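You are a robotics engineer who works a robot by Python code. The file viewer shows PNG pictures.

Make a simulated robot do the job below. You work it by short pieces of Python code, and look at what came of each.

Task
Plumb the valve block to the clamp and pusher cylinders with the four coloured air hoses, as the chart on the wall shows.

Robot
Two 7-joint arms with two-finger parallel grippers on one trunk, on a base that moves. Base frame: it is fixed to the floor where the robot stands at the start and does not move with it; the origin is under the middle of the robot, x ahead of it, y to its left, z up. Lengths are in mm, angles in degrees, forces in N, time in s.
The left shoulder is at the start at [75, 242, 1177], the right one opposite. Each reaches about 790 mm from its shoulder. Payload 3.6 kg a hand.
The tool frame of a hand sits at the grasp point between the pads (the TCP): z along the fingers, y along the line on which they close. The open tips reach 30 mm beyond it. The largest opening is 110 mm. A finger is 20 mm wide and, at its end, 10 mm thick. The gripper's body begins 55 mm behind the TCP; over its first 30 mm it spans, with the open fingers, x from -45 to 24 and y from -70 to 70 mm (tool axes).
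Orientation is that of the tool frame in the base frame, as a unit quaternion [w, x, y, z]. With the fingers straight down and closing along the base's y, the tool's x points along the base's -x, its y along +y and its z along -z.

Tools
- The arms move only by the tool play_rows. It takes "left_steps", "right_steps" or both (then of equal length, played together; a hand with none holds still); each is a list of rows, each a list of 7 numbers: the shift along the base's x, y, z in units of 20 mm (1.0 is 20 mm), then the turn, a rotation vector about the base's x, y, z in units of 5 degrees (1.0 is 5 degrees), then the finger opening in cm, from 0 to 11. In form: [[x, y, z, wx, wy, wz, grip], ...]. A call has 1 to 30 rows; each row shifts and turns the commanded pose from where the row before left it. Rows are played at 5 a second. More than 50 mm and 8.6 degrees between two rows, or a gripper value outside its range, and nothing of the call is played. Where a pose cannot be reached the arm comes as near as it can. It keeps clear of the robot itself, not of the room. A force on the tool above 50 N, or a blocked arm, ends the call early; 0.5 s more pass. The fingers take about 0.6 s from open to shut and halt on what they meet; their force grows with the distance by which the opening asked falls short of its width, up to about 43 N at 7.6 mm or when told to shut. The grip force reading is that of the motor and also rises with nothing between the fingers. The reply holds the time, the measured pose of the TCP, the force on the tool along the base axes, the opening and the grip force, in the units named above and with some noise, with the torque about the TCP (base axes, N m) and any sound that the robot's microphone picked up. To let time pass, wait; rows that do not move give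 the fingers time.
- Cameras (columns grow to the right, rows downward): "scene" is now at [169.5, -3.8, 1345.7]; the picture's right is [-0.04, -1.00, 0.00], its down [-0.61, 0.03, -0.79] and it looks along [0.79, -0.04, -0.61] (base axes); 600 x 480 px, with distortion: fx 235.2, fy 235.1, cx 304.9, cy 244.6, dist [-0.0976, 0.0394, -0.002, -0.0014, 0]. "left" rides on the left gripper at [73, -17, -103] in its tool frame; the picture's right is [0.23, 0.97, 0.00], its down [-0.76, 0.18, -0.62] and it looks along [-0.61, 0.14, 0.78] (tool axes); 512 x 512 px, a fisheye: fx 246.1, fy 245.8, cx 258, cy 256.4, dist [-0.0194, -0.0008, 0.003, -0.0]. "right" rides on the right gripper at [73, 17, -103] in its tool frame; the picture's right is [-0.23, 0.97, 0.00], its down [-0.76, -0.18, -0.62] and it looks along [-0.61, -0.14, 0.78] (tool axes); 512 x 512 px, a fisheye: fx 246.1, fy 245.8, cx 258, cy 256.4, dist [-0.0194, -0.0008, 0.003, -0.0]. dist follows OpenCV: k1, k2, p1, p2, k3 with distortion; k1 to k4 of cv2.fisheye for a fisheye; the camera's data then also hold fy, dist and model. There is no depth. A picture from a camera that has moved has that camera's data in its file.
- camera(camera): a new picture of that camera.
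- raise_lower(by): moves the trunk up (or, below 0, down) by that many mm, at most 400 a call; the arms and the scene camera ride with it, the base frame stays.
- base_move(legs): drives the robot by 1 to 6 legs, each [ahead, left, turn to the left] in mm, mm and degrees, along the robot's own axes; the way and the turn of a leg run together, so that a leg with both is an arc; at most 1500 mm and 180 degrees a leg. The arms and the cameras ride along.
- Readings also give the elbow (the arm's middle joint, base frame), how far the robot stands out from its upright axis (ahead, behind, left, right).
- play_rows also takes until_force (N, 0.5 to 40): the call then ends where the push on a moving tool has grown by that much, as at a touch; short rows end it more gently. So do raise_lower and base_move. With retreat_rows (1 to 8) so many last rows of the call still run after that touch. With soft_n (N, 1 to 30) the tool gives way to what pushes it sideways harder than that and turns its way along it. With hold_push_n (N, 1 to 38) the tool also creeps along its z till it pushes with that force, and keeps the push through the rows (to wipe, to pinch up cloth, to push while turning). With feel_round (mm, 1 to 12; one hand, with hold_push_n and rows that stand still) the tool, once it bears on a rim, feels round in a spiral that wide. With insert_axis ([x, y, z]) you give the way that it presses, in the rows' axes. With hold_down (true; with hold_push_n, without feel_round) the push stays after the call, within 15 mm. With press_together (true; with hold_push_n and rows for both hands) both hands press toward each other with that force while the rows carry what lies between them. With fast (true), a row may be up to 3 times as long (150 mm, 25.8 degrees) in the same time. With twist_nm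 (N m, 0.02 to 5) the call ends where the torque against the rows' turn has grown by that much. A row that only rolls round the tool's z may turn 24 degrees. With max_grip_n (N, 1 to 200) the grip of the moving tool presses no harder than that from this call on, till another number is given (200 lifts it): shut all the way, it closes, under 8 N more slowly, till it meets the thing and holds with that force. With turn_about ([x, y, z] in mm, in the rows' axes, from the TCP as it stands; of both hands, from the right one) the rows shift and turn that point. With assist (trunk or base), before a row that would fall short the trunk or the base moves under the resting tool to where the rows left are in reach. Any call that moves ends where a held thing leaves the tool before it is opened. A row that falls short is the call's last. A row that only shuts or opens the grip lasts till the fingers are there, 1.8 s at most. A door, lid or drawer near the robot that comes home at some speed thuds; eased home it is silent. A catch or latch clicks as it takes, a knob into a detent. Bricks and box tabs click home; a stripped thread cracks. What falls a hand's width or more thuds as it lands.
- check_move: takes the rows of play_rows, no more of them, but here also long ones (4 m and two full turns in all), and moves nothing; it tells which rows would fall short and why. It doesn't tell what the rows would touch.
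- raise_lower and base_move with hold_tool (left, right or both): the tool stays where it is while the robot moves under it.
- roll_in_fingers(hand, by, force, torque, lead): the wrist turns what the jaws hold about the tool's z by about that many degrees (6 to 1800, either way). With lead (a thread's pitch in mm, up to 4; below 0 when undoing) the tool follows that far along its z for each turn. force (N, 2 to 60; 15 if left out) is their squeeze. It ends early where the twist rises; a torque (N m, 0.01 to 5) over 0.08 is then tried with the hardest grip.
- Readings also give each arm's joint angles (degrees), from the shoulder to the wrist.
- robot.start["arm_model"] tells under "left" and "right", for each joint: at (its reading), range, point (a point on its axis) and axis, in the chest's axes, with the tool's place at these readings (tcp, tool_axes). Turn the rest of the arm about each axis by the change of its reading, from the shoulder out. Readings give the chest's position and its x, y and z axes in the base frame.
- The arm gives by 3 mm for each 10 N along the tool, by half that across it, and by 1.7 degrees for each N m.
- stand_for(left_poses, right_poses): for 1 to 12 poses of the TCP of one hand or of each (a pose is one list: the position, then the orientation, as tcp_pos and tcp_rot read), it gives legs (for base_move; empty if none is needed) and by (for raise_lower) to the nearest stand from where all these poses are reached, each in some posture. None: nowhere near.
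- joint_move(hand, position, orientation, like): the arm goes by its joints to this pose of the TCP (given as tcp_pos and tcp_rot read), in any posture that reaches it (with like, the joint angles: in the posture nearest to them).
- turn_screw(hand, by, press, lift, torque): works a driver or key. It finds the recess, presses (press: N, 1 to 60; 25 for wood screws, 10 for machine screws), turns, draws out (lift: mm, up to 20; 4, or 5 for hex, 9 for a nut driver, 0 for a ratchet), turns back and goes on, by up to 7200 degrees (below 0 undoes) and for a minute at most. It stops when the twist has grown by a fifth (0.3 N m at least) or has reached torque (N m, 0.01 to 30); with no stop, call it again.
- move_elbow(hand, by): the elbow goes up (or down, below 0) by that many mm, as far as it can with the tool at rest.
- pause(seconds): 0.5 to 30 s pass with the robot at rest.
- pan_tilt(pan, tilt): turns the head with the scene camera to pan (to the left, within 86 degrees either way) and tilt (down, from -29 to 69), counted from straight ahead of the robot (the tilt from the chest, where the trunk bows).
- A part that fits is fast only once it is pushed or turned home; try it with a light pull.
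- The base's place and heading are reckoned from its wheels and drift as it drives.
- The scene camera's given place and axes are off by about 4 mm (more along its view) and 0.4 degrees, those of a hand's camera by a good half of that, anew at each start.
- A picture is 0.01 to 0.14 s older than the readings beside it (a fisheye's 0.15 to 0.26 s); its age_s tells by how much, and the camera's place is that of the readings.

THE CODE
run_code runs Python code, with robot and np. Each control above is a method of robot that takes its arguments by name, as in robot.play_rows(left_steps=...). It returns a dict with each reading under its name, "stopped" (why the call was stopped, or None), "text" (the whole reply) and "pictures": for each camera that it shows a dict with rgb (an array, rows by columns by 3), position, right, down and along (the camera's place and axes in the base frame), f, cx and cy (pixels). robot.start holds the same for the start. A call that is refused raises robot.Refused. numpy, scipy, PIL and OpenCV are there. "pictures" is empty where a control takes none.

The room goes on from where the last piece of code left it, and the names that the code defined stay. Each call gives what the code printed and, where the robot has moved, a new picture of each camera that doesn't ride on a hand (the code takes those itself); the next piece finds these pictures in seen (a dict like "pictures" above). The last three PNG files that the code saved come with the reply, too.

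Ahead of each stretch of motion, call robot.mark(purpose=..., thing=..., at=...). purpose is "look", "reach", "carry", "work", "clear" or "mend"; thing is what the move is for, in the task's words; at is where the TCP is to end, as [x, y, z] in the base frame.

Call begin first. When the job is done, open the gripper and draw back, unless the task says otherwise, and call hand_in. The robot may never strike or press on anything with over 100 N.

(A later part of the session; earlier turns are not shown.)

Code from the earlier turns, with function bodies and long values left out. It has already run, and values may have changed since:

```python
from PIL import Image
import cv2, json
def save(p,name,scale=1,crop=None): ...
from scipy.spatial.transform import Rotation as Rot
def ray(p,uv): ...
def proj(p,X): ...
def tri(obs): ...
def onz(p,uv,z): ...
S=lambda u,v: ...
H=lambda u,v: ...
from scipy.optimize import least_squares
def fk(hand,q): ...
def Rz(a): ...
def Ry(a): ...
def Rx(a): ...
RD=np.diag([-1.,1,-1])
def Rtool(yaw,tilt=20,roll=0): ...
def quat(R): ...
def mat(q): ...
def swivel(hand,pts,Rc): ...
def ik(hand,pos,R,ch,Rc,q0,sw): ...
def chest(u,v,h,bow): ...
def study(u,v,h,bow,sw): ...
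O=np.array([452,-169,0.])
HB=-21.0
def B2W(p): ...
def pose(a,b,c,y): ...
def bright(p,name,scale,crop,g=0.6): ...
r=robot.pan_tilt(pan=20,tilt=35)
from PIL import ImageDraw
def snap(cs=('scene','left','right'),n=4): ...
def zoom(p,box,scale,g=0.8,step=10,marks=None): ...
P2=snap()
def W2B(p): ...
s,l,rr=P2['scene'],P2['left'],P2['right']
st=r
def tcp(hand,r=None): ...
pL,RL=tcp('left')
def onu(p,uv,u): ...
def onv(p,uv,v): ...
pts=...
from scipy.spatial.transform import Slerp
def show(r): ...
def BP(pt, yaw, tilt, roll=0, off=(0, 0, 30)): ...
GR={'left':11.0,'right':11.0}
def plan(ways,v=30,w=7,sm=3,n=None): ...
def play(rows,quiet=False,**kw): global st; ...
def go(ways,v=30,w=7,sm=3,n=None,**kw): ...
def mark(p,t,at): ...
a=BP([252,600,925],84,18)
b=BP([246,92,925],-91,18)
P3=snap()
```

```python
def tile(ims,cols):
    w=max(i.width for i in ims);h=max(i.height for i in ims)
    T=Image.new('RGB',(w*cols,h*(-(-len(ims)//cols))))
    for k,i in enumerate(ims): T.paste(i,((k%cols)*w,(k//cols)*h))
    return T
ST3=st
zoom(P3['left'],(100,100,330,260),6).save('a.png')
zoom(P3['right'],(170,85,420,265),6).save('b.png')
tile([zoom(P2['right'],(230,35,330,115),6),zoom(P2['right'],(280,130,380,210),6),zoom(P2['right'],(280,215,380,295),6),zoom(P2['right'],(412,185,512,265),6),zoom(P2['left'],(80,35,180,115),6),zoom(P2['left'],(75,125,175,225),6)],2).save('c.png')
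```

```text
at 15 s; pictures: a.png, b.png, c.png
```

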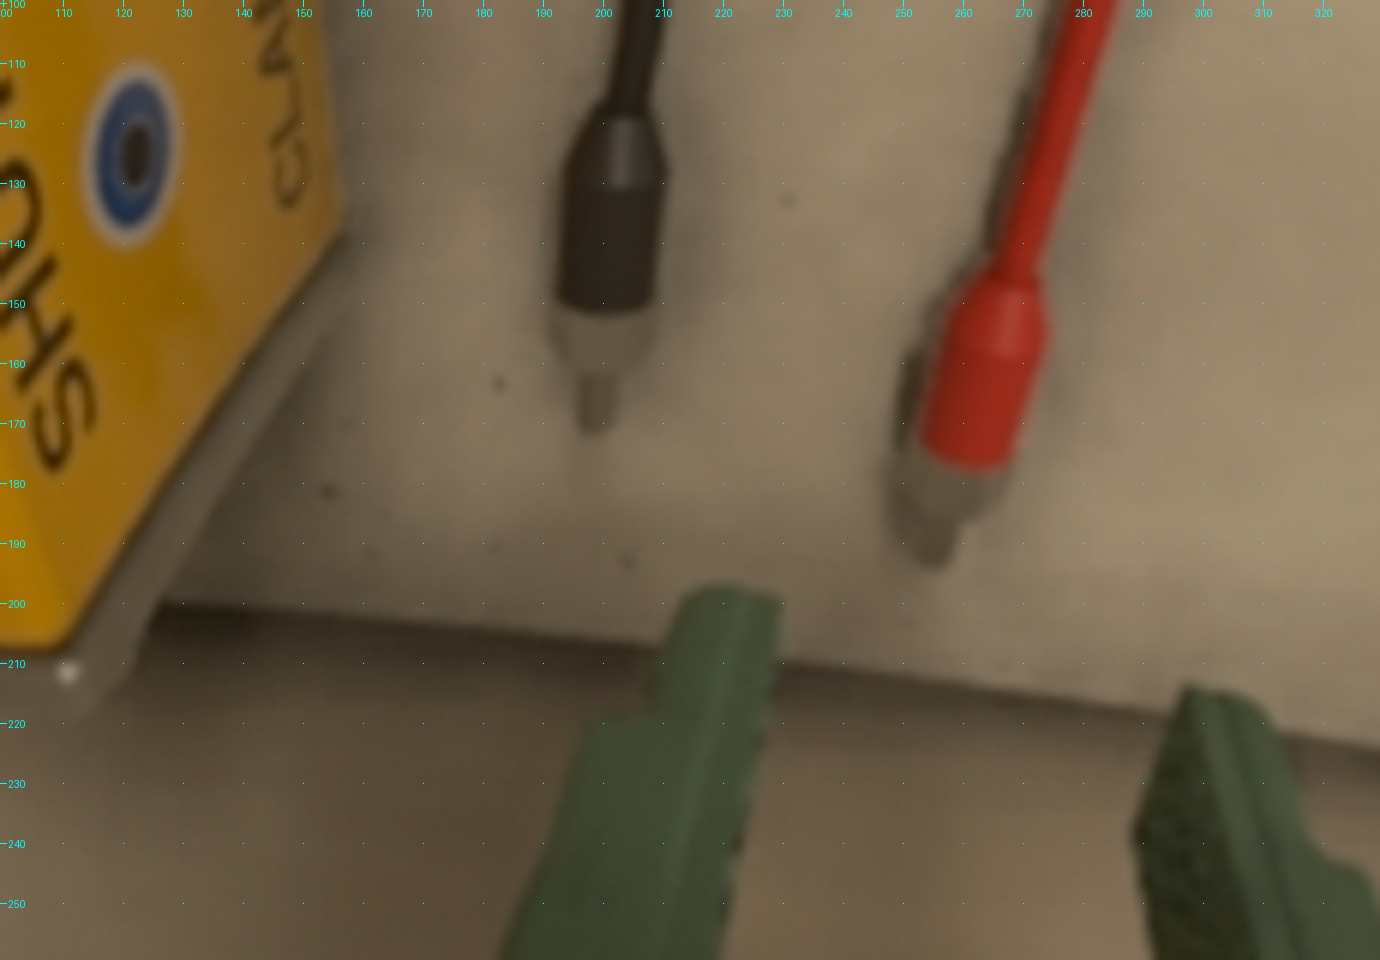

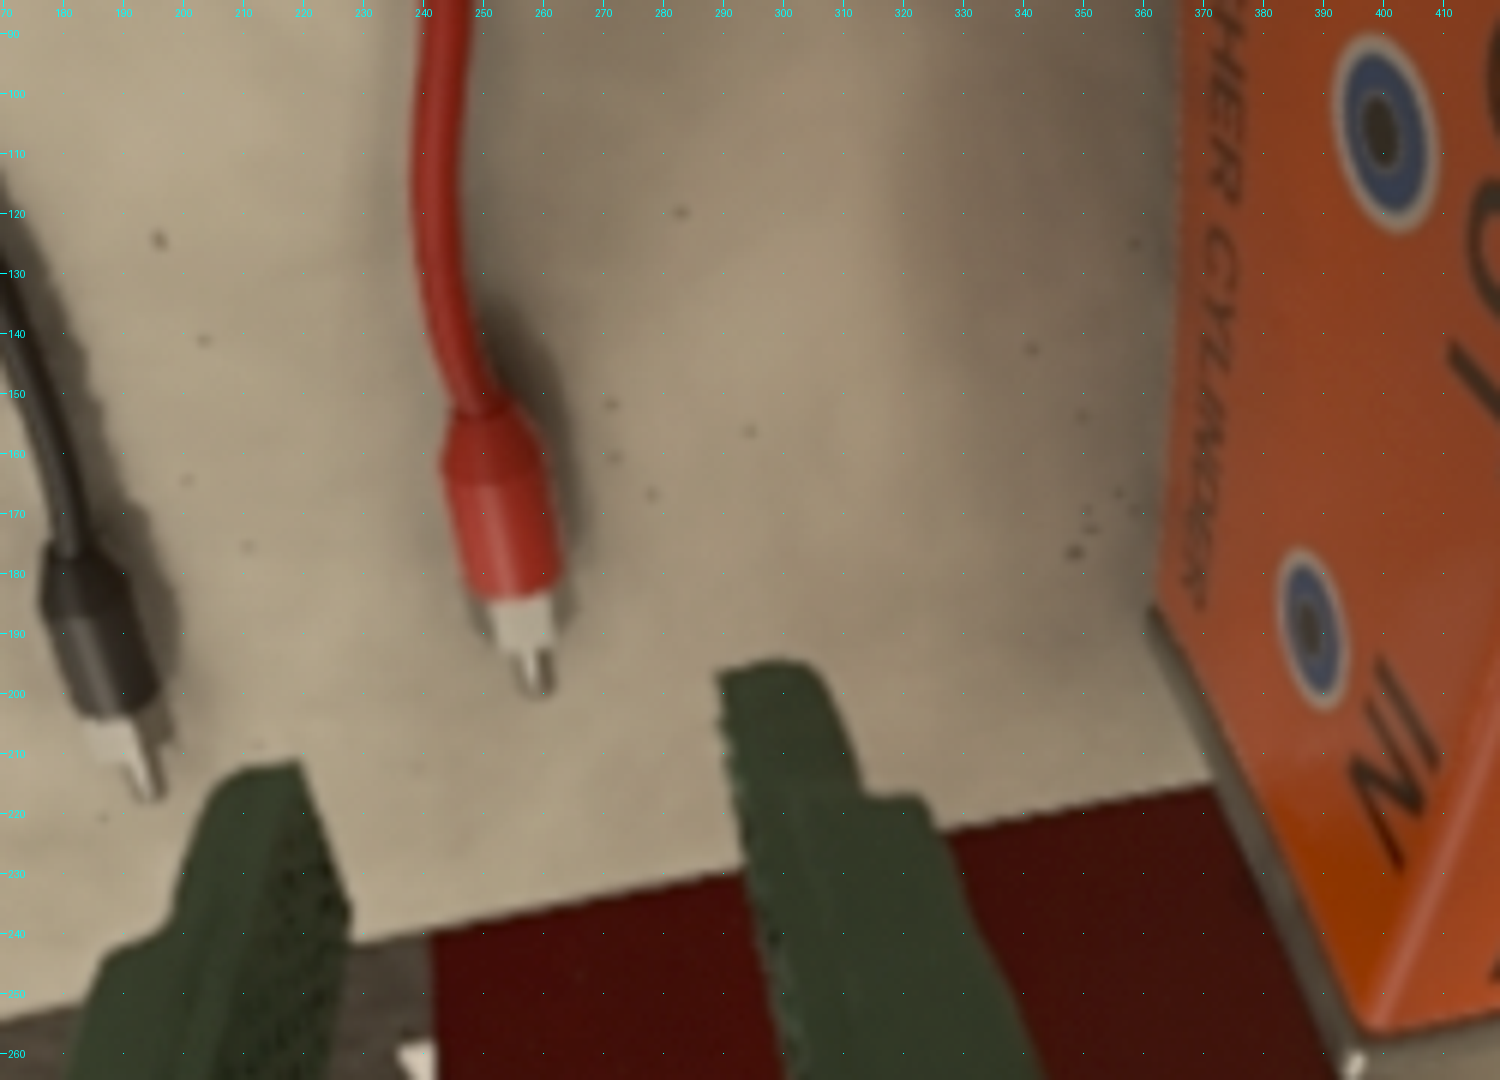

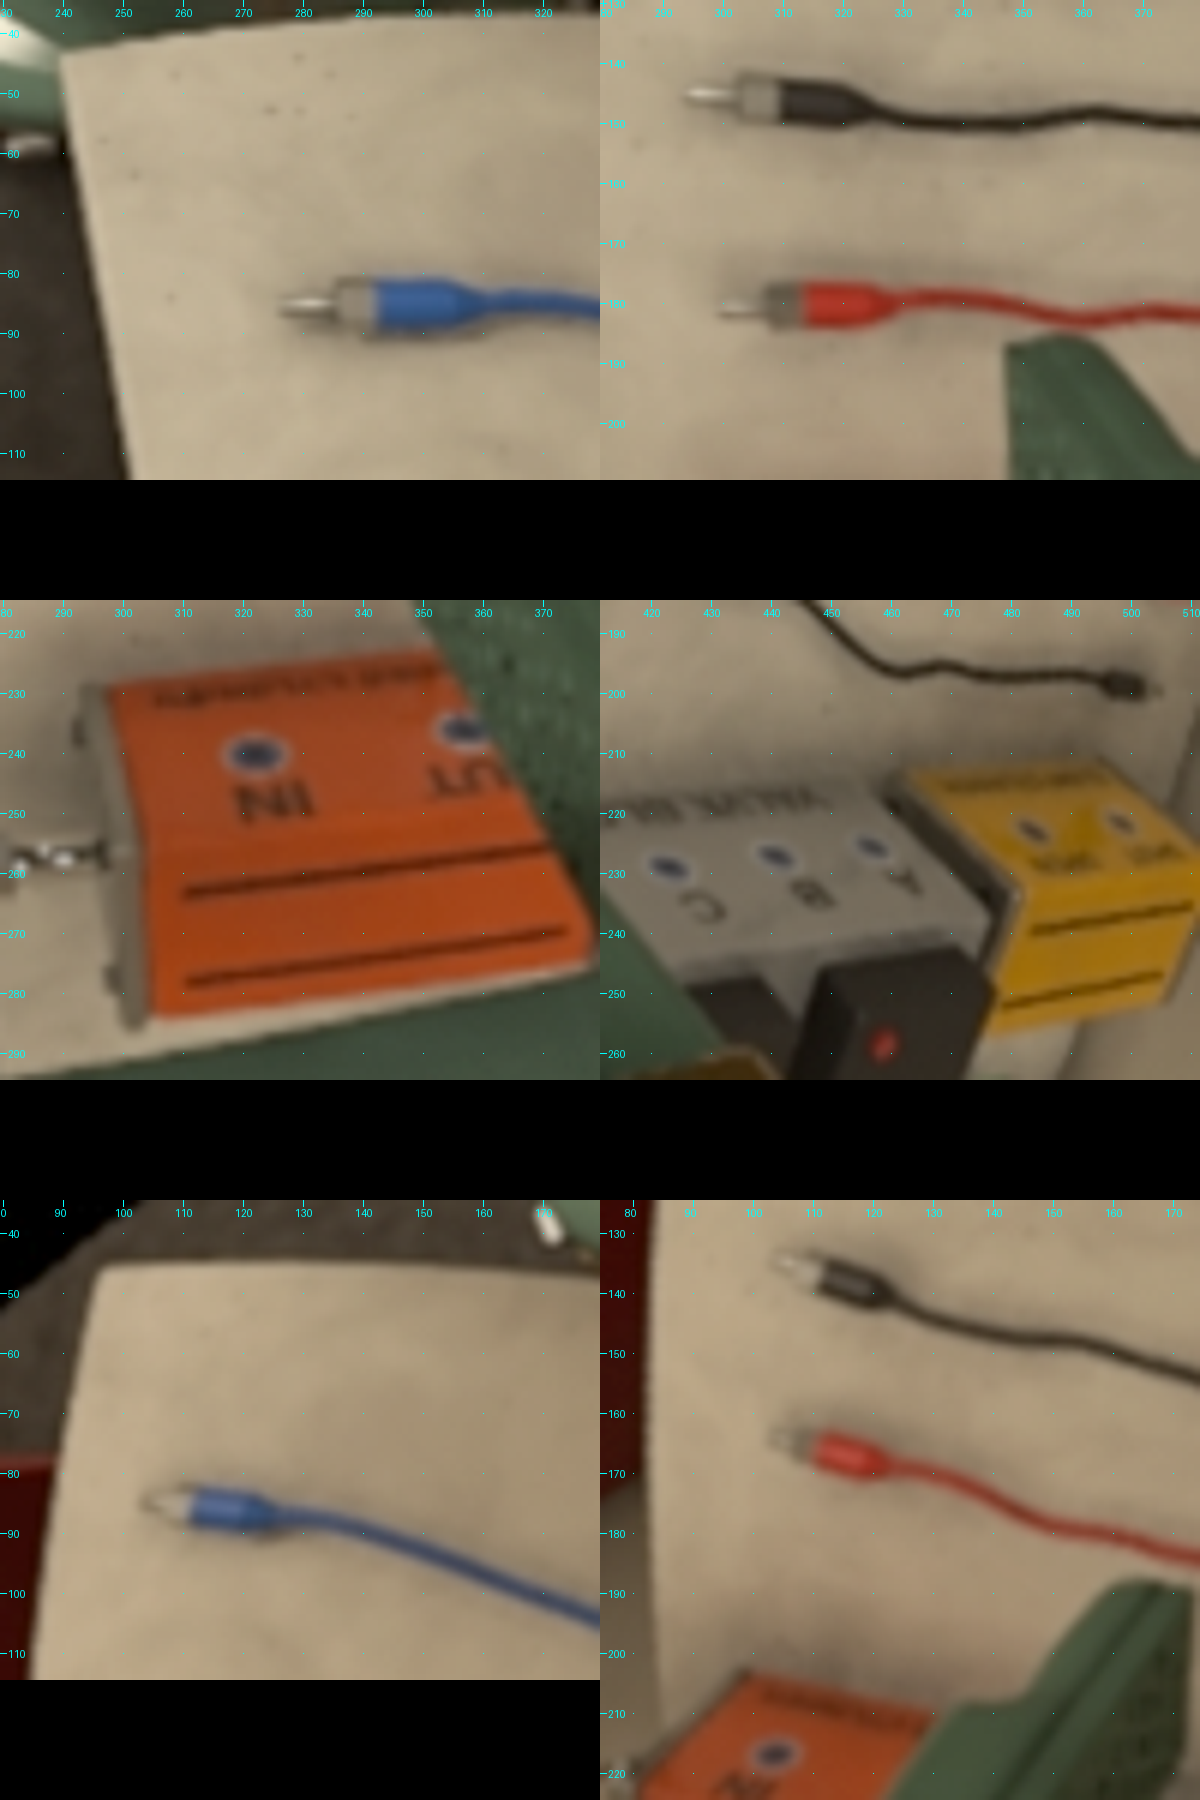

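```python
VIEWS={'s2':('scene',P2['scene']),'l2':('left',P2['left']),'r2':('right',P2['right']),'l3':('left',P3['left']),'r3':('right',P3['right'])}
H=lambda u,v:(u/2-.3,v/2-.8)
OBS={'s2':dict(SHUT=(239.1,251.8),OPEN=(256.4,257.1),A=(285,265.9),B=(300.3,270.4),C=(316.5,275.2),D=(333.4,280.2),OUT=(369.3,291.1),IN=(395,298.5),led1=(302.5,244.5),led2=(337.3,253.3),pBlueR=(396.3,425.6),pBlackR=(394.8,371),pRedR=(397.8,345.1),pBlueL=(172.8,302.1),pRedL=(202.5,271.3),pBlackL=(218,263.5),tFL=H(243,668),t1=(325.8,375.8),t2=(325.8,420.8),t3=(279,283.8),pushTBR=(416.7,275.7),chartBL=H(536,393),chartK=H(591,390),chartG=H(560,350),cTFL=(228.5,240),cTBL=(240.5,229.3),cTFR=(266.7,251),cl1=(233.3,237.7),cl2=(240.3,232),pl1=(411.3,286.8),pl2=(412.3,277.7)),
'l2':dict(SHUT=(320,270.2),OPEN=(292.6,263.6),A=(246.8,252.4),B=(222.8,246.3),C=(198.7,240.4),D=(174.8,234.5),IN=(103.7,216.8),led1=(216.7,281.5),led2=(163.8,268),tFR=(96.2,45.3),tFL=H(858,292),pBlueL=(388.3,186),pBlueR=(103.3,85),pBlackR=(103.2,134.8),pRedR=(103,164),cTFL=(338,286),cTBL=(324,305.5),cTFR=(276,273),cl1=(331,290.8),cl2=(323.5,301)),
'r2':dict(SHUT=(498,221.7),OPEN=(483.6,222.9),A=(456.9,225.6),B=(440.7,227.2),C=(422.9,229),OUT=(356.9,236.1),IN=(322,240.1),led1=(458.8,258.7),tFR=(239.5,43.5),pBlueR=(276.3,85.3),pBlackR=(293.6,145.2),pRedR=(299.2,181.1),pushTBR=(304.7,284.3),t1=(346.3,122.3),chartBL=H(982,620),chartK=H(941,655),chartG=H(988,681),cTBL=(505,251),cTFR=(482.5,233.3),cl1=(510.3,235.3),cl2=(505.3,246.7),pl1=(310,263.5),pl2=(310.3,278.2)),
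'l3':dict(SHUT=(121.4,125.1),pBlackL=(198.6,169.8),pRedL=(255,192),pBlueL=H(786,409),tFL=H(882,493),cTFL=(109.5,207.5),cTBL=H(80,409),cl1=H(166,395),cl2=H(96,393)),
'r3':dict(OUT=(400.3,106.8),IN=(388.2,189.5),pRedR=(258.8,199),pBlackR=(194.4,216.3),pBlueR=H(249,493),tFR=H(208,541),t1=(196,124.5),pushTBR=H(924,486),pl1=H(841,496),pl2=H(909,481))}
del OBS['r2']['t1']
FING={'left':[((1,-20),(229.7,199)),((1,20),(297.5,213.3)),((-1,20),(288,238.5)),((1,-55),(174,189.5)),((1,55),(346,226)),((-1,55),(335,247))],
'right':[((1,-20.1),(219,211)),((-1,-20.1),(228.3,236.5)),((1,20.1),(288.5,196.3)),((1,55),(347,187)),((1,-55),H(338,449)),((-1,-55),H(360,494))]}
def camR(p): 
    return Rot.from_matrix(np.stack([p['right'],p['down'],p['along']],1)).as_matrix()
def setpose(p,pos,R):
    q=dict(p); q['position']=pos; q['right'],q['down'],q['along']=R.T; return q
def adj(p,c):
    R=camR(p); q=setpose(p,p['position']+R@c[:3],R@Rot.from_rotvec(np.radians(c[3:6])).as_matrix())
    if len(c)>6: q['f']=p['f']*(1+c[6]/100); q['fy']=p['fy']*(1+c[6]/100)
    return q
CT={}
for h in ('left','right'):
    p,R=tcp(h,ST3); CT[h]=setpose(P3[h],(P3[h]['position']-p)@R,R.T@camR(P3[h])); print(CT[h]['position'])
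PORTS=['SHUT','OPEN','A','B','C','D','OUT','IN']
def BA(verbose=True):
    global CAL,PT,ZT,VC
    names=sorted({n for v in OBS.values() for n in v if sum(n in w for w in OBS.values())>1}); vs=list(OBS)
    X0=np.array([W2B(tri([(VIEWS[v][1],OBS[v][n]) for v in vs if n in OBS[v]])[0]) for n in names])
    cams=['scene','left','right']
    def un(x): return dict(zip(cams,x[:21].reshape(3,7))),x[21:26],dict(zip(vs,x[26:26+6*len(vs)].reshape(-1,6))),dict(zip(names,x[26+6*len(vs):].reshape(-1,3)))
    RB=Rz(HB)
    def f(x,pr=False):
        C,g,V,X=un(x); r=[C['scene']/[4,4,6,.4,.4,.4,.4]]+[C[h]/[2.5,2.5,3.5,.3,.3,.3,.4] for h in cams[1:]]
        for v in vs:
            c,p=VIEWS[v]; q=adj(adj(p,C[c]),V[v]); r.append(V[v]/[.6,.6,.6,.12,.12,.12])
            ns=[n for n in OBS[v] if n in X]
            e=proj(q,np.array([X[n] for n in ns])@RB.T+O)-np.array([OBS[v][n] for n in ns]); r.append((e/np.array([.3 if n in PORTS else .7 for n in ns])[:,None]).ravel())
            if pr: print(v,'rms %.2f'%np.sqrt((e**2).mean()),np.round(V[v],2).tolist(),{n:ee for n,ee in zip(ns,e) if np.abs(ee).max()>1.2})
        for h in FING:
            e=proj(adj(CT[h],C[h]),[[a[0]*g[1],a[1],30] for a,b in FING[h]])-[b for a,b in FING[h]]; r.append(e.ravel()/1.2)
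            if pr: print(h,'fing',e.ravel())
        for n in names:
            if n[0]=='t': r.append([(X[n][2]-g[0])/.5])
            if n[:2] in('pB','pR','pG'): r.append([(X[n][2]-g[0]-7.5)/1.])
            if n in PORTS: r.append([(X[n][2]-g[2])/.4,(X[n][0]-g[3]-g[4]*(X[n][1]-300)/57.3)/.7])
        return np.concatenate(r)
    x0=np.r_[np.zeros(21),853,9,908,342,0,np.zeros(6*len(vs)),X0.ravel()]
    s=least_squares(f,x0,loss='soft_l1',f_scale=1.5,x_scale='jac',max_nfev=30)
    f(s.x,verbose); CAL,g,VC,PT=un(s.x); ZT=g[0]
    print('g',np.round(g,2).tolist()); print({k:np.round(v,2).tolist() for k,v in CAL.items()})
    print({n:PT[n] for n in (names if verbose else PORTS)})
BA()
```

```text
[  72.6  -16.1 -103.4]
[  73.9   17.7 -104. ]
s2 rms 5.96 [0.1, -0.02, 0.08, -0.01, -0.01, -0.01] {'t1': array([ 33.2, -30.9])}
l2 rms 0.30 [0.38, 0.18, -0.1, -0.07, 0.09, -0.03] {}
r2 rms 0.21 [-0.07, 0.01, -0.3, 0.02, -0.0, -0.01] {}
l3 rms 0.15 [-0.12, -0.35, -0.46, 0.05, -0.01, -0.0] {}
r3 rms 0.20 [-0.17, -0.45, 0.0, 0.06, -0.01, -0.02] {}
left fing [ 2.   0.5 -1.6 -0.  -1.1 -0.9  1.2  0.  -0.7 -0.3 -0.7  0.8]
right fing [ 1.2 -0.2  0.9  0.  -0.9  0.6 -1.   0.3  0.1 -0.2  0.3  0.6]
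g [857.0, 9.42, 908.81, 340.17, 0.42]
{'scene': [5.99, -0.74, 14.47, -0.13, -0.11, -0.11, -0.04], 'left': [-2.57, -2.73, -0.53, -0.25, 0.12, -0.16, -0.2], 'right': [-0.02, -0.36, 7.36, 0.23, 0.08, -0.2, -0.15]}
{'A': array([340.8, 386. , 908.9]), 'B': array([340.5, 337.8, 908.8]), 'C': array([340.2, 289.8, 908.8]), 'D': array([339.9, 241.7, 908.9]), 'IN': array([338.6,  82. , 908.7]), 'OPEN': array([341.4, 482.4, 908.8]), 'OUT': array([338.9, 145.6, 908.9]), 'SHUT': array([342.1, 546.9, 908.7]), 'cTBL': array([407.8, 581.4, 944.4]), 'cTFL': array([343.3, 583.6, 942.6]), 'cTFR': array([344.5, 445.5, 942.6]), 'chartBL': array([ 556.6,  564. , 1004.6]), 'chartG': array([ 553.2,  507.6, 1091.8]), 'chartK': array([ 551.8,  452.3, 1032.6]), 'cl1': array([360.1, 574.6, 943.4]), 'cl2': array([395. , 574.8, 942.9]), 'led1': array([360.5, 339.7, 984.4]), 'led2': array([358.7, 243.6, 984.8]), 'pBlackL': array([307.5, 613.3, 864.6]), 'pBlackR': array([180.8,  52.3, 864.8]), 'pBlueL': array([127.7, 614.4, 864.9]), 'pBlueR': array([ 82.4,  38.2, 864.4]), 'pRedL': array([257.6, 631.6, 864.6]), 'pRedR': array([243.1,  54.6, 864.9]), 'pl1': array([357.3,  53.9, 943.1]), 'pl2': array([391.8,  53.9, 943.3]), 'pushTBR': array([407.3,  43.7, 941.6]), 't1': array([215.6, 135. , 856.8]), 'tFL': array([  7.6, 664.9, 856.9]), 'tFR': array([  3.4,  -2.9, 857. ])}
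at 15 s; pictures: none, as the robot has not moved
```

```python
del OBS['r3']['t1']
CT['left']['position']=np.array([73.1,-16.9,-103.2]);CT['right']['position']=np.array([73.1,16.9,-103.2])
BA()
print([robot.camera(camera='left')['pictures']['left']['position'] for i in range(3)])
def cal(c,p): return adj(p,CAL[c])
def ortho(p,c,z,half=45,sc=6,g=.8):
    # top view about bench point c=(u,v): up = +u, left = +v
    n=int(2*half*sc); a=(np.arange(n)+.5)/sc-half
    U=c[0]-a[:,None]+0*a[None]; V=c[1]-a[None]+0*a[:,None]
    X=np.stack([U,V,U*0+z],-1).reshape(-1,3)@Rz(HB).T+O
    uv=proj(p,X).reshape(n,n,2).astype(np.float32)
    im=Image.fromarray(cv2.remap((255*(p['rgb']/255.)**g).astype(np.uint8),uv[...,0],uv[...,1],cv2.INTER_CUBIC)); d=ImageDraw.Draw(im)
    stp=10 if half<80 else 50
    for u in range(int((c[0]-half)//stp+1)*stp,int(c[0]+half),stp):
        Y=(c[0]+half-u)*sc; d.line([0,Y,6,Y],fill='cyan'); d.text((8,Y-5),str(u),fill='cyan')
        for v in range(int((c[1]-half)//stp+1)*stp,int(c[1]+half),stp):
            Xx=(c[1]+half-v)*sc; d.point([Xx,Y],fill='cyan'); d.text((Xx-8,2),str(v),fill='cyan')
    return im
tile([ortho(cal('left',P3['left']),(255,600),ZT+7.5),ortho(cal('right',P3['right']),(245,85),ZT+7.5),ortho(cal('left',P3['left']),(310,590),ZT+7.5),ortho(cal('right',P2['right']),(245,85),ZT+7.5)],2).save('a.png')
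ortho(cal('scene',P2['scene']),(300,330),ZT+5,350,1.7).save('b.png')
```

```text
s2 rms 0.29 [0.08, -0.02, 0.08, -0.01, -0.01, -0.01] {}
l2 rms 0.31 [0.39, 0.14, -0.11, -0.06, 0.09, -0.04] {}
r2 rms 0.20 [-0.04, 0.06, -0.25, 0.01, 0.01, -0.02] {}
l3 rms 0.15 [-0.19, -0.28, -0.46, 0.04, -0.02, 0.0] {}
r3 rms 0.14 [-0.24, -0.43, 0.09, 0.03, -0.03, -0.02] {}
left fing [ 2.2  0.5 -1.6  0.  -1.  -0.9  1.5  0.  -0.8 -0.2 -0.7  0.8]
right fing [ 1.2 -0.2  0.9 -0.  -0.6  0.6 -0.5  0.2 -0.1 -0.3  0.2  0.5]
g [857.73, 9.4, 909.15, 340.17, 0.33]
{'scene': [4.75, -0.99, 14.27, -0.11, -0.08, -0.15, -0.05], 'left': [-1.97, -1.94, -0.4, -0.21, 0.14, -0.21, -0.23], 'right': [0.56, -1.05, 6.61, 0.08, 0.07, -0.24, -0.17]}
{'A': array([340.7, 386.8, 909.2]), 'B': array([340.4, 338.6, 909.1]), 'C': array([340.2, 290.6, 909.1]), 'D': array([340. , 242.6, 909.2]), 'IN': array([338.9,  82.7, 909. ]), 'OPEN': array([341.1, 483.1, 909.2]), 'OUT': array([339.2, 146.3, 909.2]), 'SHUT': array([341.7, 547.5, 909.1]), 'cTBL': array([407.1, 581.9, 945.1]), 'cTFL': array([342.5, 583.9, 943.3]), 'cTFR': array([344.2, 446.2, 943. ]), 'chartBL': array([ 555.5,  564.3, 1005.7]), 'chartG': array([ 551.7,  507.8, 1092.9]), 'chartK': array([ 550.7,  452.8, 1033.7]), 'cl1': array([359.6, 575.2, 944. ]), 'cl2': array([394.4, 575.3, 943.5]), 'led1': array([360.3, 340.5, 984.9]), 'led2': array([358.8, 244.5, 985.1]), 'pBlackL': array([306.9, 613.6, 865.3]), 'pBlackR': array([181.1,  52.7, 865.2]), 'pBlueL': array([127.3, 614.6, 865.6]), 'pBlueR': array([ 82.6,  38.6, 865. ]), 'pRedL': array([256.9, 631.8, 865.3]), 'pRedR': array([243.5,  55.2, 865.4]), 'pl1': array([357.7,  54.6, 943.3]), 'pl2': array([392.3,  54.6, 943.5]), 'pushTBR': array([407.8,  44.4, 941.8]), 'tFL': array([  7.3, 664.8, 857.6]), 'tFR': array([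  3.8,  -2.5, 857.7])}
[array([ 867.1,  195.5, 1030.4]), array([ 867.1,  195.5, 1030.4]), array([ 867.1,  195.5, 1030.4])]
at 15 s; pictures: a.png, b.png
```

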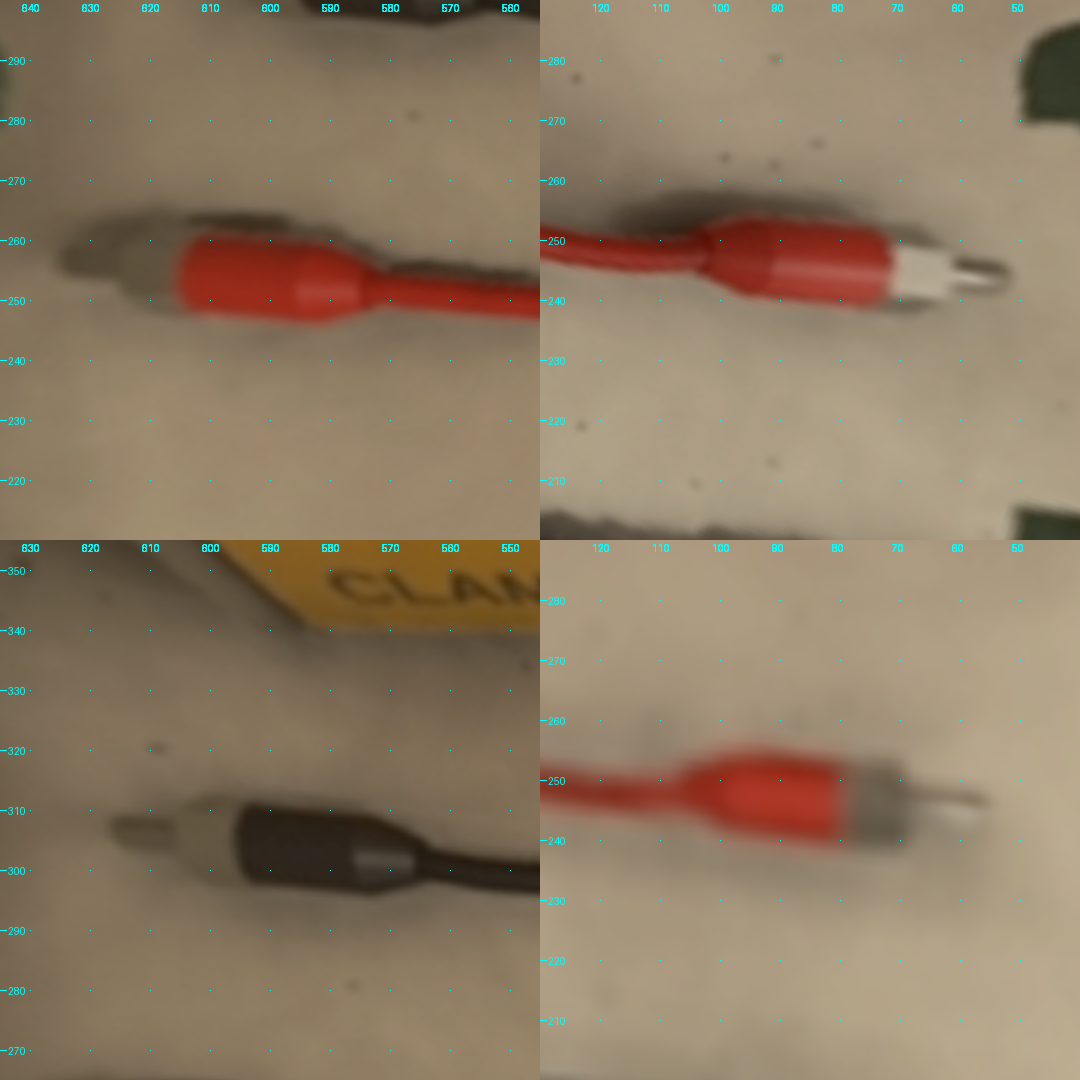

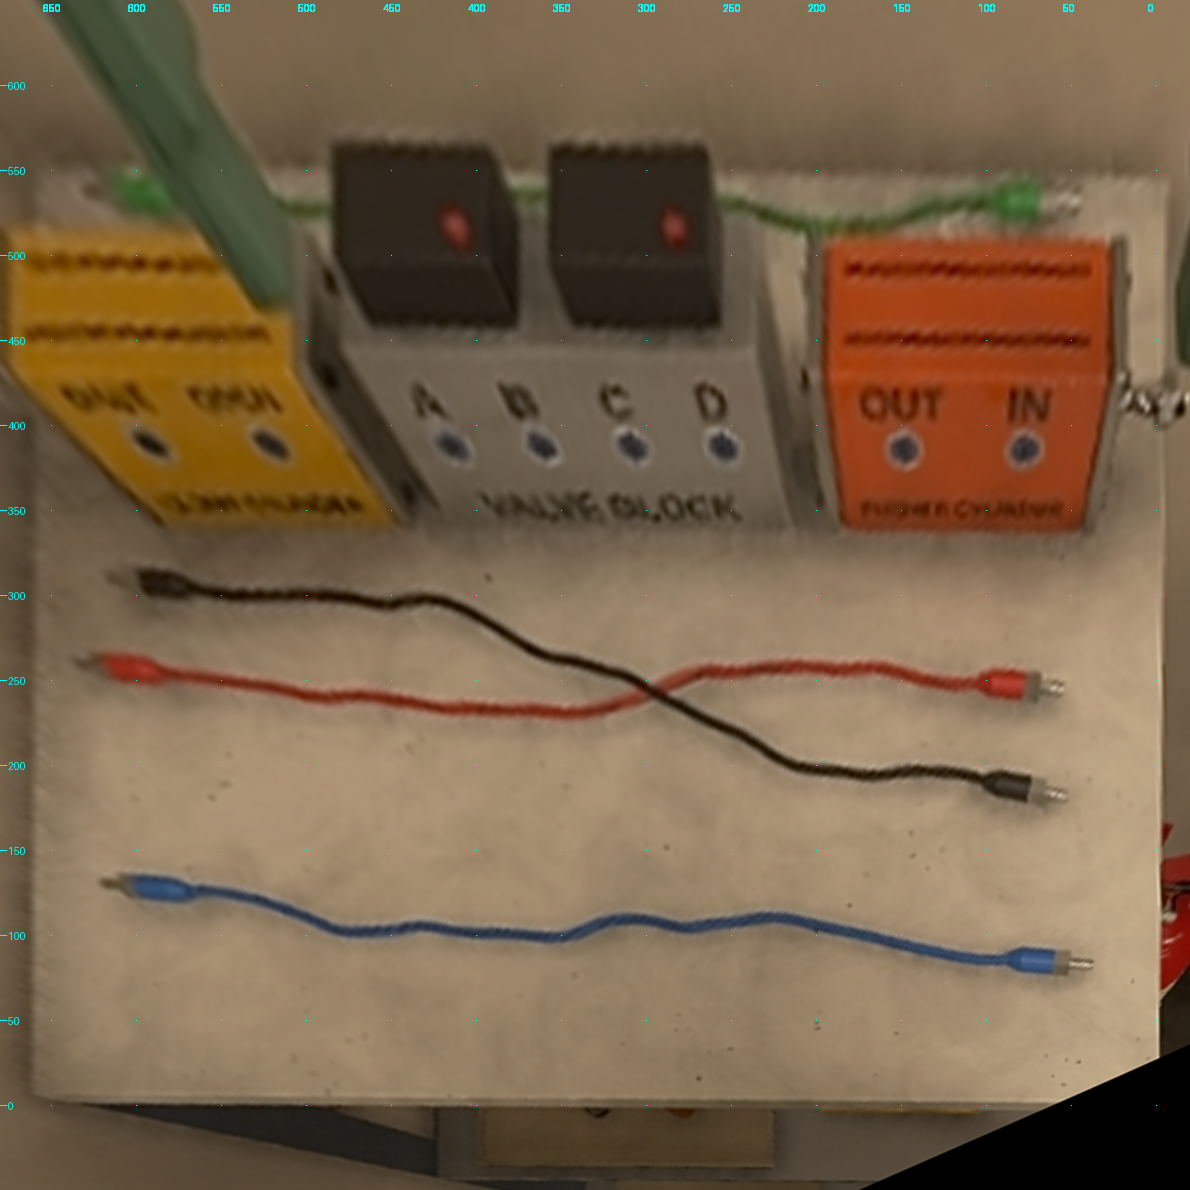

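```python
gl=(253.9,600,84.5); gr=(246.3,87,-94)
def G(g,h,t=18,roll=0): return BP([g[0],g[1],ZT+7+h],g[2],t,roll,off=(0,0,27))
mark('reach','red air hose',G(gl,0)[0])
go({'left':[(*G(gl,7),2.8)],'right':[(*G(gr,7),2.8)]},v=20,sm=2,quiet=True)
go({'left':[G(gl,-1)],'right':[G(gr,-1)]},v=3,sm=1,until_force=2.5)
P4=snap(('left','right'))
tile([zoom(P4[h],(190,130,330,290),5) for h in P4],2).save('a.png')
```

```text
t 18.0 stopped stopped in row 5 (right hand): the force on the tool changed by as much as was asked; the commanded pose now lies on the row's line, as far along as the tool got
left tcpB [252.5 590.7 891.4] tipB [253.2 600.  862.9] yaw,roll,tilt [84.6  0.2 18.2] F [-0.3 -0.3  1. ] w 27.9 0.0 elb [ -25.  578. 1163.] q [  97.   52. -108.   73.  103.  -90.  132.]
right tcpB [246.9  95.2 892.7] tipB [246.2  85.8 864.2] yaw,roll,tilt [-94.3   0.   18.3] F [-2.5 -0.1  2.2] w 28.0 0.0 elb [ 114.  -84. 1165.] q [  98.   -3. -112.   62. -119.  106.  -52.]
>> left joints allow a turn about the tool's z of: [300.0, -40.0]
>> right joints allow a turn about the tool's z of: [240.0, -120.0]
>> stopped in row 5 (right hand): the force on the tool changed by as much as was asked; the commanded pose now lies on the row's line, as far along as the tool got
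at 18 s; pictures: scene, a.png
```

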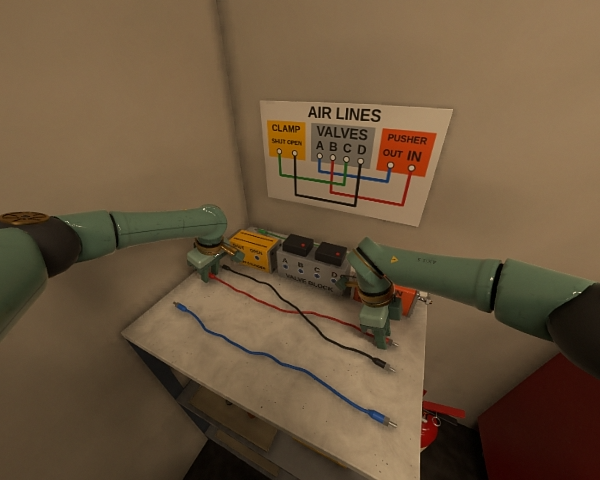

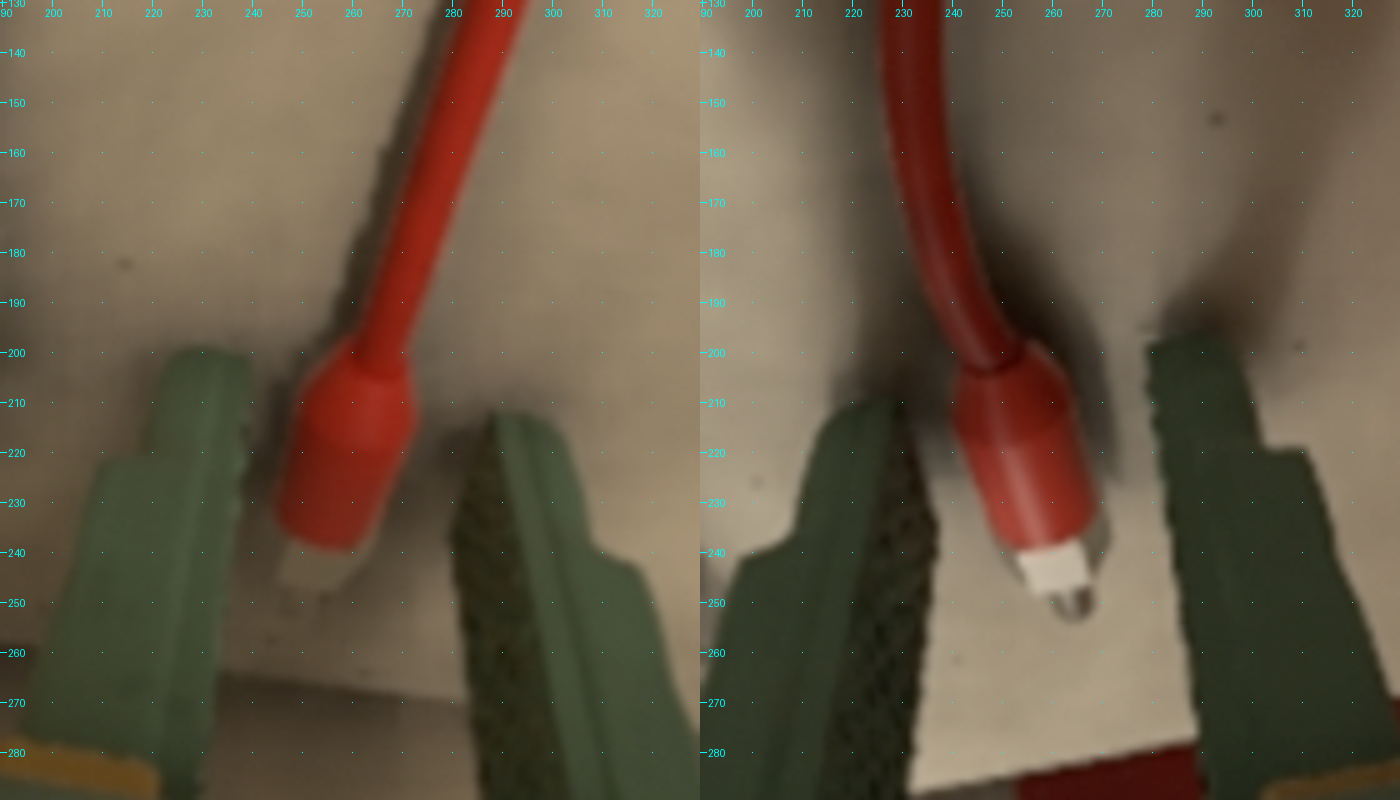

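```python
ST4=st
play({h+'_steps':[[0,0,0.03,0,0,0,2.0],[0,0,0,0,0,0,0.0]] for h in ('left','right')})
STg=st; P5=snap(('left','right'))
tile([zoom(P5[h],(190,130,330,290),5) for h in P5],2).save('a.png')
def PP(n,back,t=18,roll=0,off=(0,0,26),d=(0,0,0),L=32): return BP(PT[n]+np.array([-L-back,0,0])+d,-0.3,t,roll,off)
if all(9<st[h+'_grip_width']<16 for h in ('left','right')):
    mark('carry','red air hose to valve B and pusher IN',PP('B',14)[0])
    go({'left':[BP([250,592,900],80,18),BP([240,440,915],25,18),PP('B',14)],'right':[BP([246,88,900],-88,18),BP([255,88,908],-30,18),PP('IN',14)]},v=25)
    P6=snap(); ST6=st
    tile([zoom(P6[h],(130,100,390,330),3) for h in ('left','right')],2).save('b.png')
    tile([zoom(P6[h],(210,190,310,300),7,marks=proj(cal(h,P6[h]),B2W(PT[n]))) for h,n in (('left','B'),('right','IN'))],2).save('c.png')
```

```text
t 19.2 stopped None
left tcpB [252.4 590.6 891.9] tipB [253.2 599.9 863.4] yaw,roll,tilt [84.5  0.3 18.1] F [-0.5  0.1  0.4] w 13.2 43.1 elb [ -23.  581. 1161.] q [  97.   53. -108.   73.  103.  -91.  132.]
right tcpB [247.7  95.7 892.3] tipB [247.1  86.5 863.7] yaw,roll,tilt [-94.3   0.3  17.9] F [-0.3  0.3  0.5] w 13.4 42.8 elb [ 116.  -87. 1165.] q [  99.   -2. -112.   63. -120.  106.  -51.]
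>> left joints allow a turn about the tool's z of: [300.0, -40.0]
>> right joints allow a turn about the tool's z of: [240.0, -120.0]
t 23.5 stopped None
left tcpB [286.8 337.9 934.5] tipB [295.9 337.7 905.9] yaw,roll,tilt [-0.3 -0.4 17.8] F [-0.6 -0.6  0.2] w 13.2 43.1 elb [  24.  538. 1164.] q [ 97.  42. -98.  94.  97. -82.  76.]
right tcpB [284.3  82.8 934. ] tipB [293.7  82.7 905.5] yaw,roll,tilt [-0.2 -0.1 18.2] F [ 1.  -0.7 -0.3] w 13.4 43.8 elb [ 122. -168. 1218.] q [ 109.   12. -115.   86. -119.   76. -120.]
>> left joints allow a turn about the tool's z of: [250.0, -90.0]
>> right joints allow a turn about the tool's z of: [320.0, -50.0]
at 24 s; pictures: scene, a.png, b.png, c.png
```

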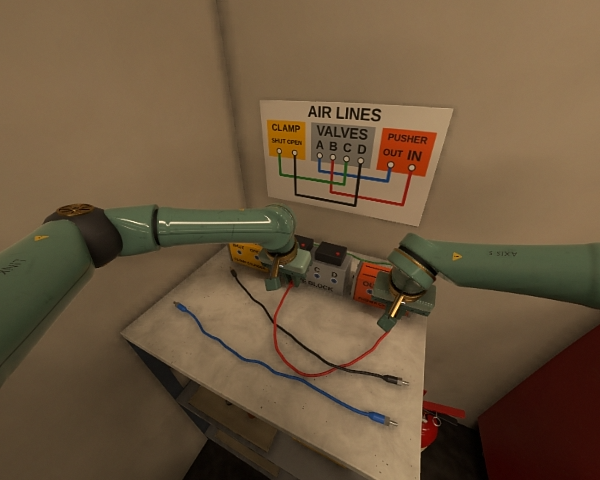

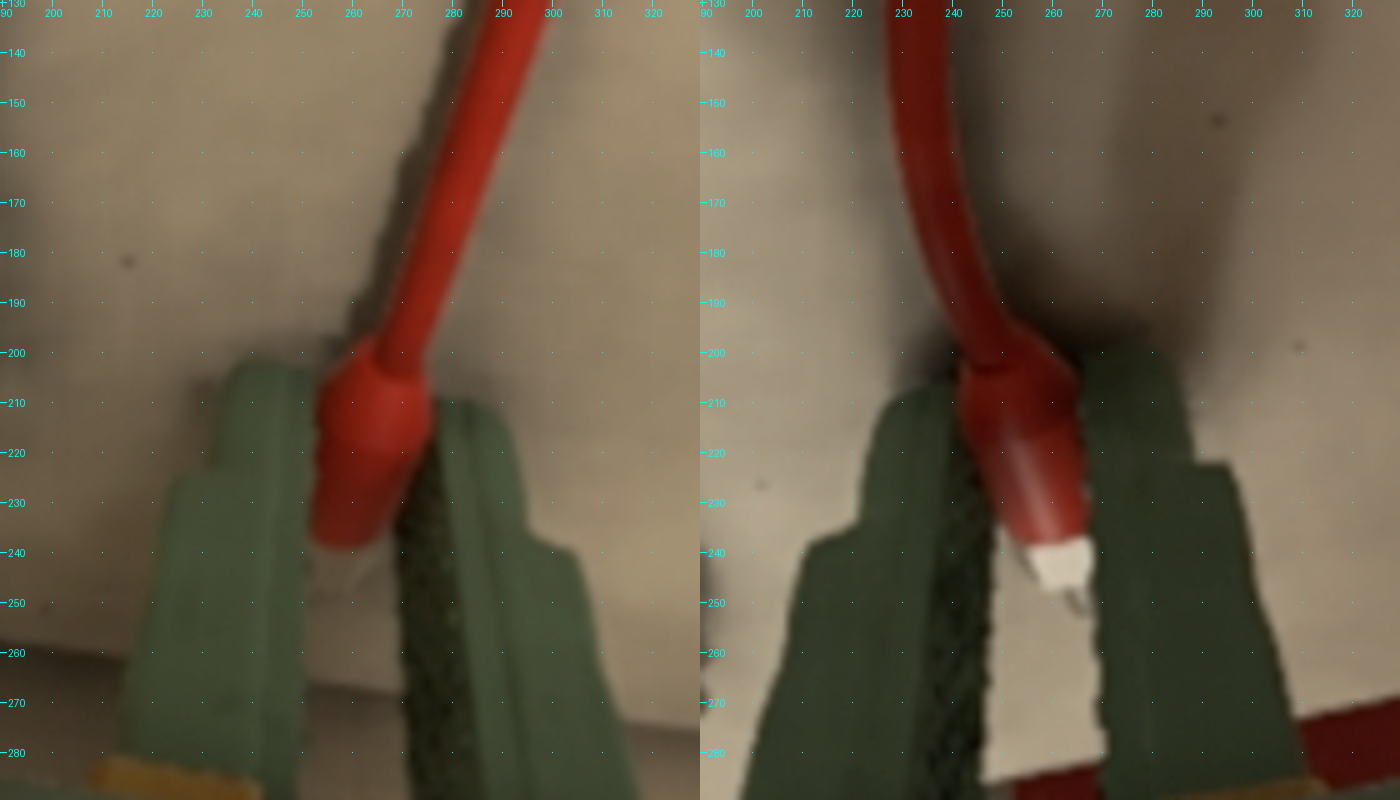

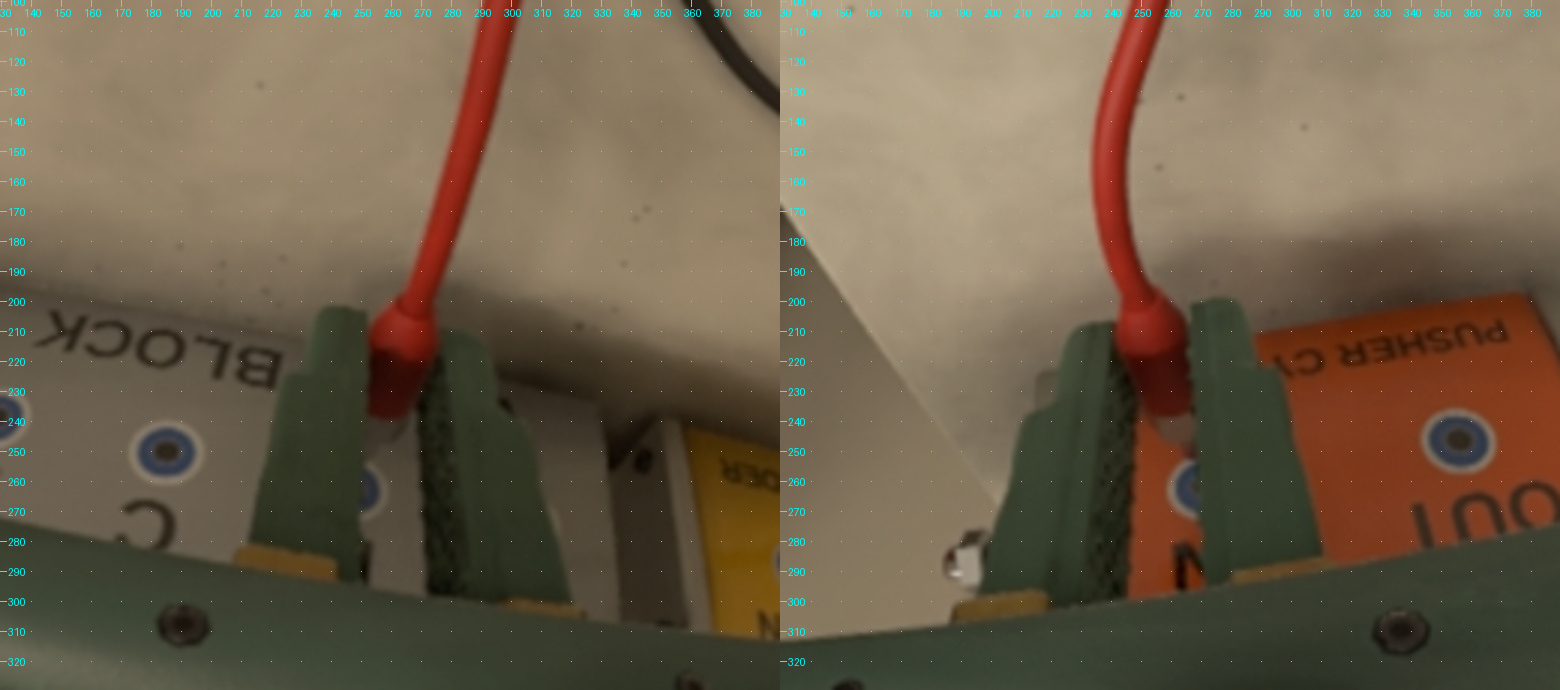

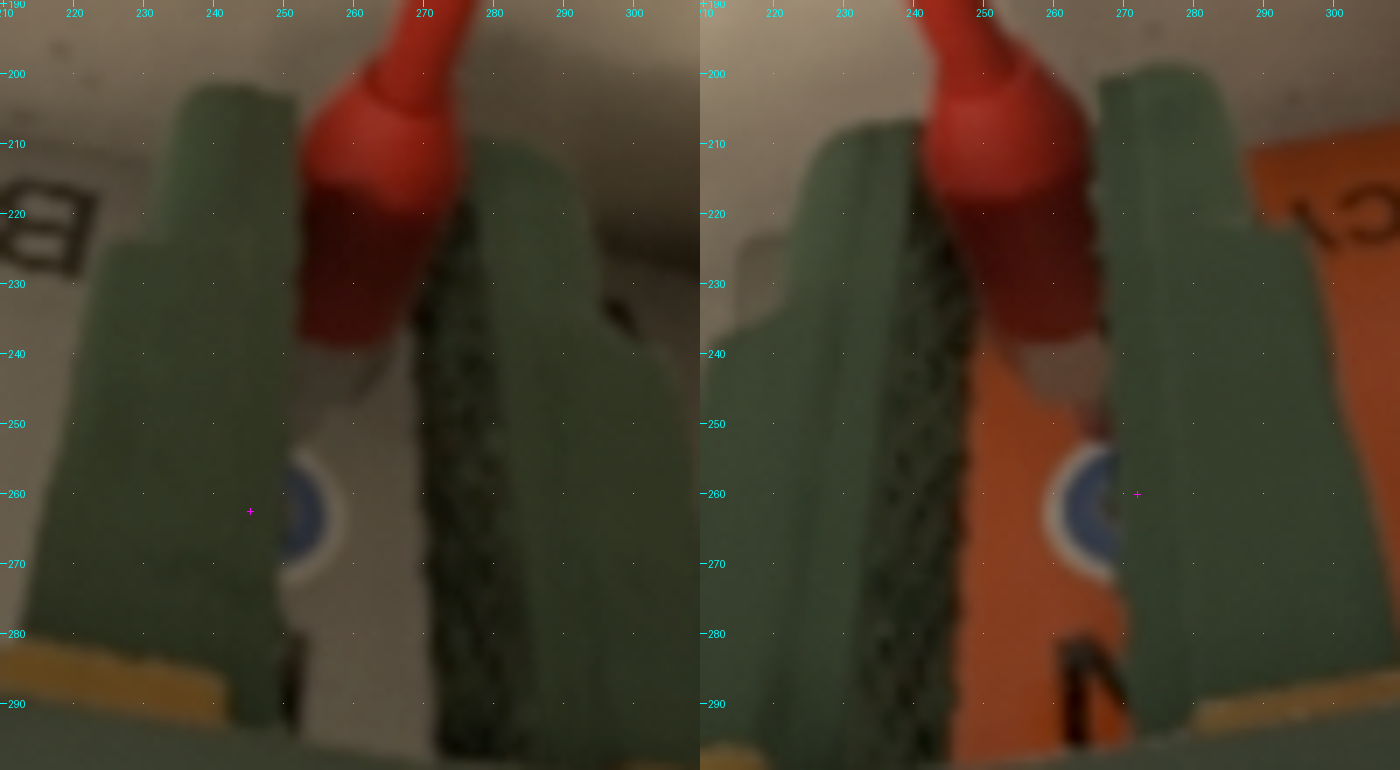

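```python
def portpix(p,n,hand=None,minfrac=.3):
    # sub-pixel centre of the blue ring of port n (p: calibrated picture)
    c=PT[n].copy(); img=p['rgb'].astype(np.float32)
    ang=np.radians(np.arange(0,360,6)); rs=np.arange(4.3,9,.1)
    B=(img[...,2]+3)/(img[...,0]+3); Y=img.sum(2)
    def samp(I,c,rs):
        X=c+np.stack([0*ang[:,None]*rs,np.cos(ang)[:,None]*rs,np.sin(ang)[:,None]*rs],-1)
        uv=proj(p,X.reshape(-1,3)@Rz(HB).T+O).reshape(len(ang),len(rs),2).astype(np.float32)
        return cv2.remap(I,uv[...,0],uv[...,1],cv2.INTER_LINEAR)
    best=max(((samp(np.clip(B,.9,1.3),c+[0,a,b],np.array([4.5,5.2,5.8])).mean()-1e-4*(a*a+b*b),a,b) for a in np.arange(-3,3.1,.5) for b in np.arange(-3,3.1,.5)))
    c=c+[0,best[1],best[2]]
    for it in range(4):
        ok=samp(B,c,np.array([4.7,5.3])).mean(1)>1.1
        if ok.mean()<minfrac: return None
        g=np.gradient(cv2.GaussianBlur(samp(img[...,0],c,rs),(9,1),0),axis=1); r=rs[g.argmax(1)]
        ok&=np.abs(r-np.median(r[ok]))<1
        if ok.mean()>.85: s=np.linalg.lstsq(np.c_[np.cos(ang),np.sin(ang),ang*0+1][ok],r[ok],rcond=None)[0]
        else: s=np.r_[np.linalg.lstsq(np.c_[np.cos(ang),np.sin(ang)][ok],r[ok]-RR,rcond=None)[0],RR]
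        c=c+[0,s[0],s[1]]
    return proj(p,B2W(c)),c-PT[n],s[2],ok.mean()
RR=6.5
def findports(h,p,pr=True):
    q=cal(h,p); out={}
    for n in PORTS:
        uv=proj(q,B2W(PT[n]))
        if np.hypot(*(uv-256))<245:
            x=portpix(q,n)
            if x is not None:
                out[n]=x
                if pr: print(h,n,x[0],x[1],round(x[2],2),round(x[3],2))
    return out
F6={h:findports(h,P6[h]) for h in ('left','right')}
```

```text
left OPEN [394.6 288.9] [ 0.   0.4 -0.9] 6.5 0.65
left B [247.7 262.4] [ 0.   1.9 -0.7] 6.5 0.32
left C [185.  250.3] [ 0.   1.  -0.7] 7.35 1.0
left D [128.2 239. ] [ 0.   1.  -0.9] 7.37 1.0
right C [487.3 222. ] [ 0.  -3.8  0.9] 6.5 0.73
right D [454.1 228.3] [ 0.  -2.7  0.6] 7.22 0.98
right OUT [355.8 246.5] [ 0.  -1.1  0.8] 7.52 1.0
right IN [269.8 261.7] [ 0.  -1.7  1. ] 6.5 0.47
at 24 s; pictures: none, as the robot has not moved
```

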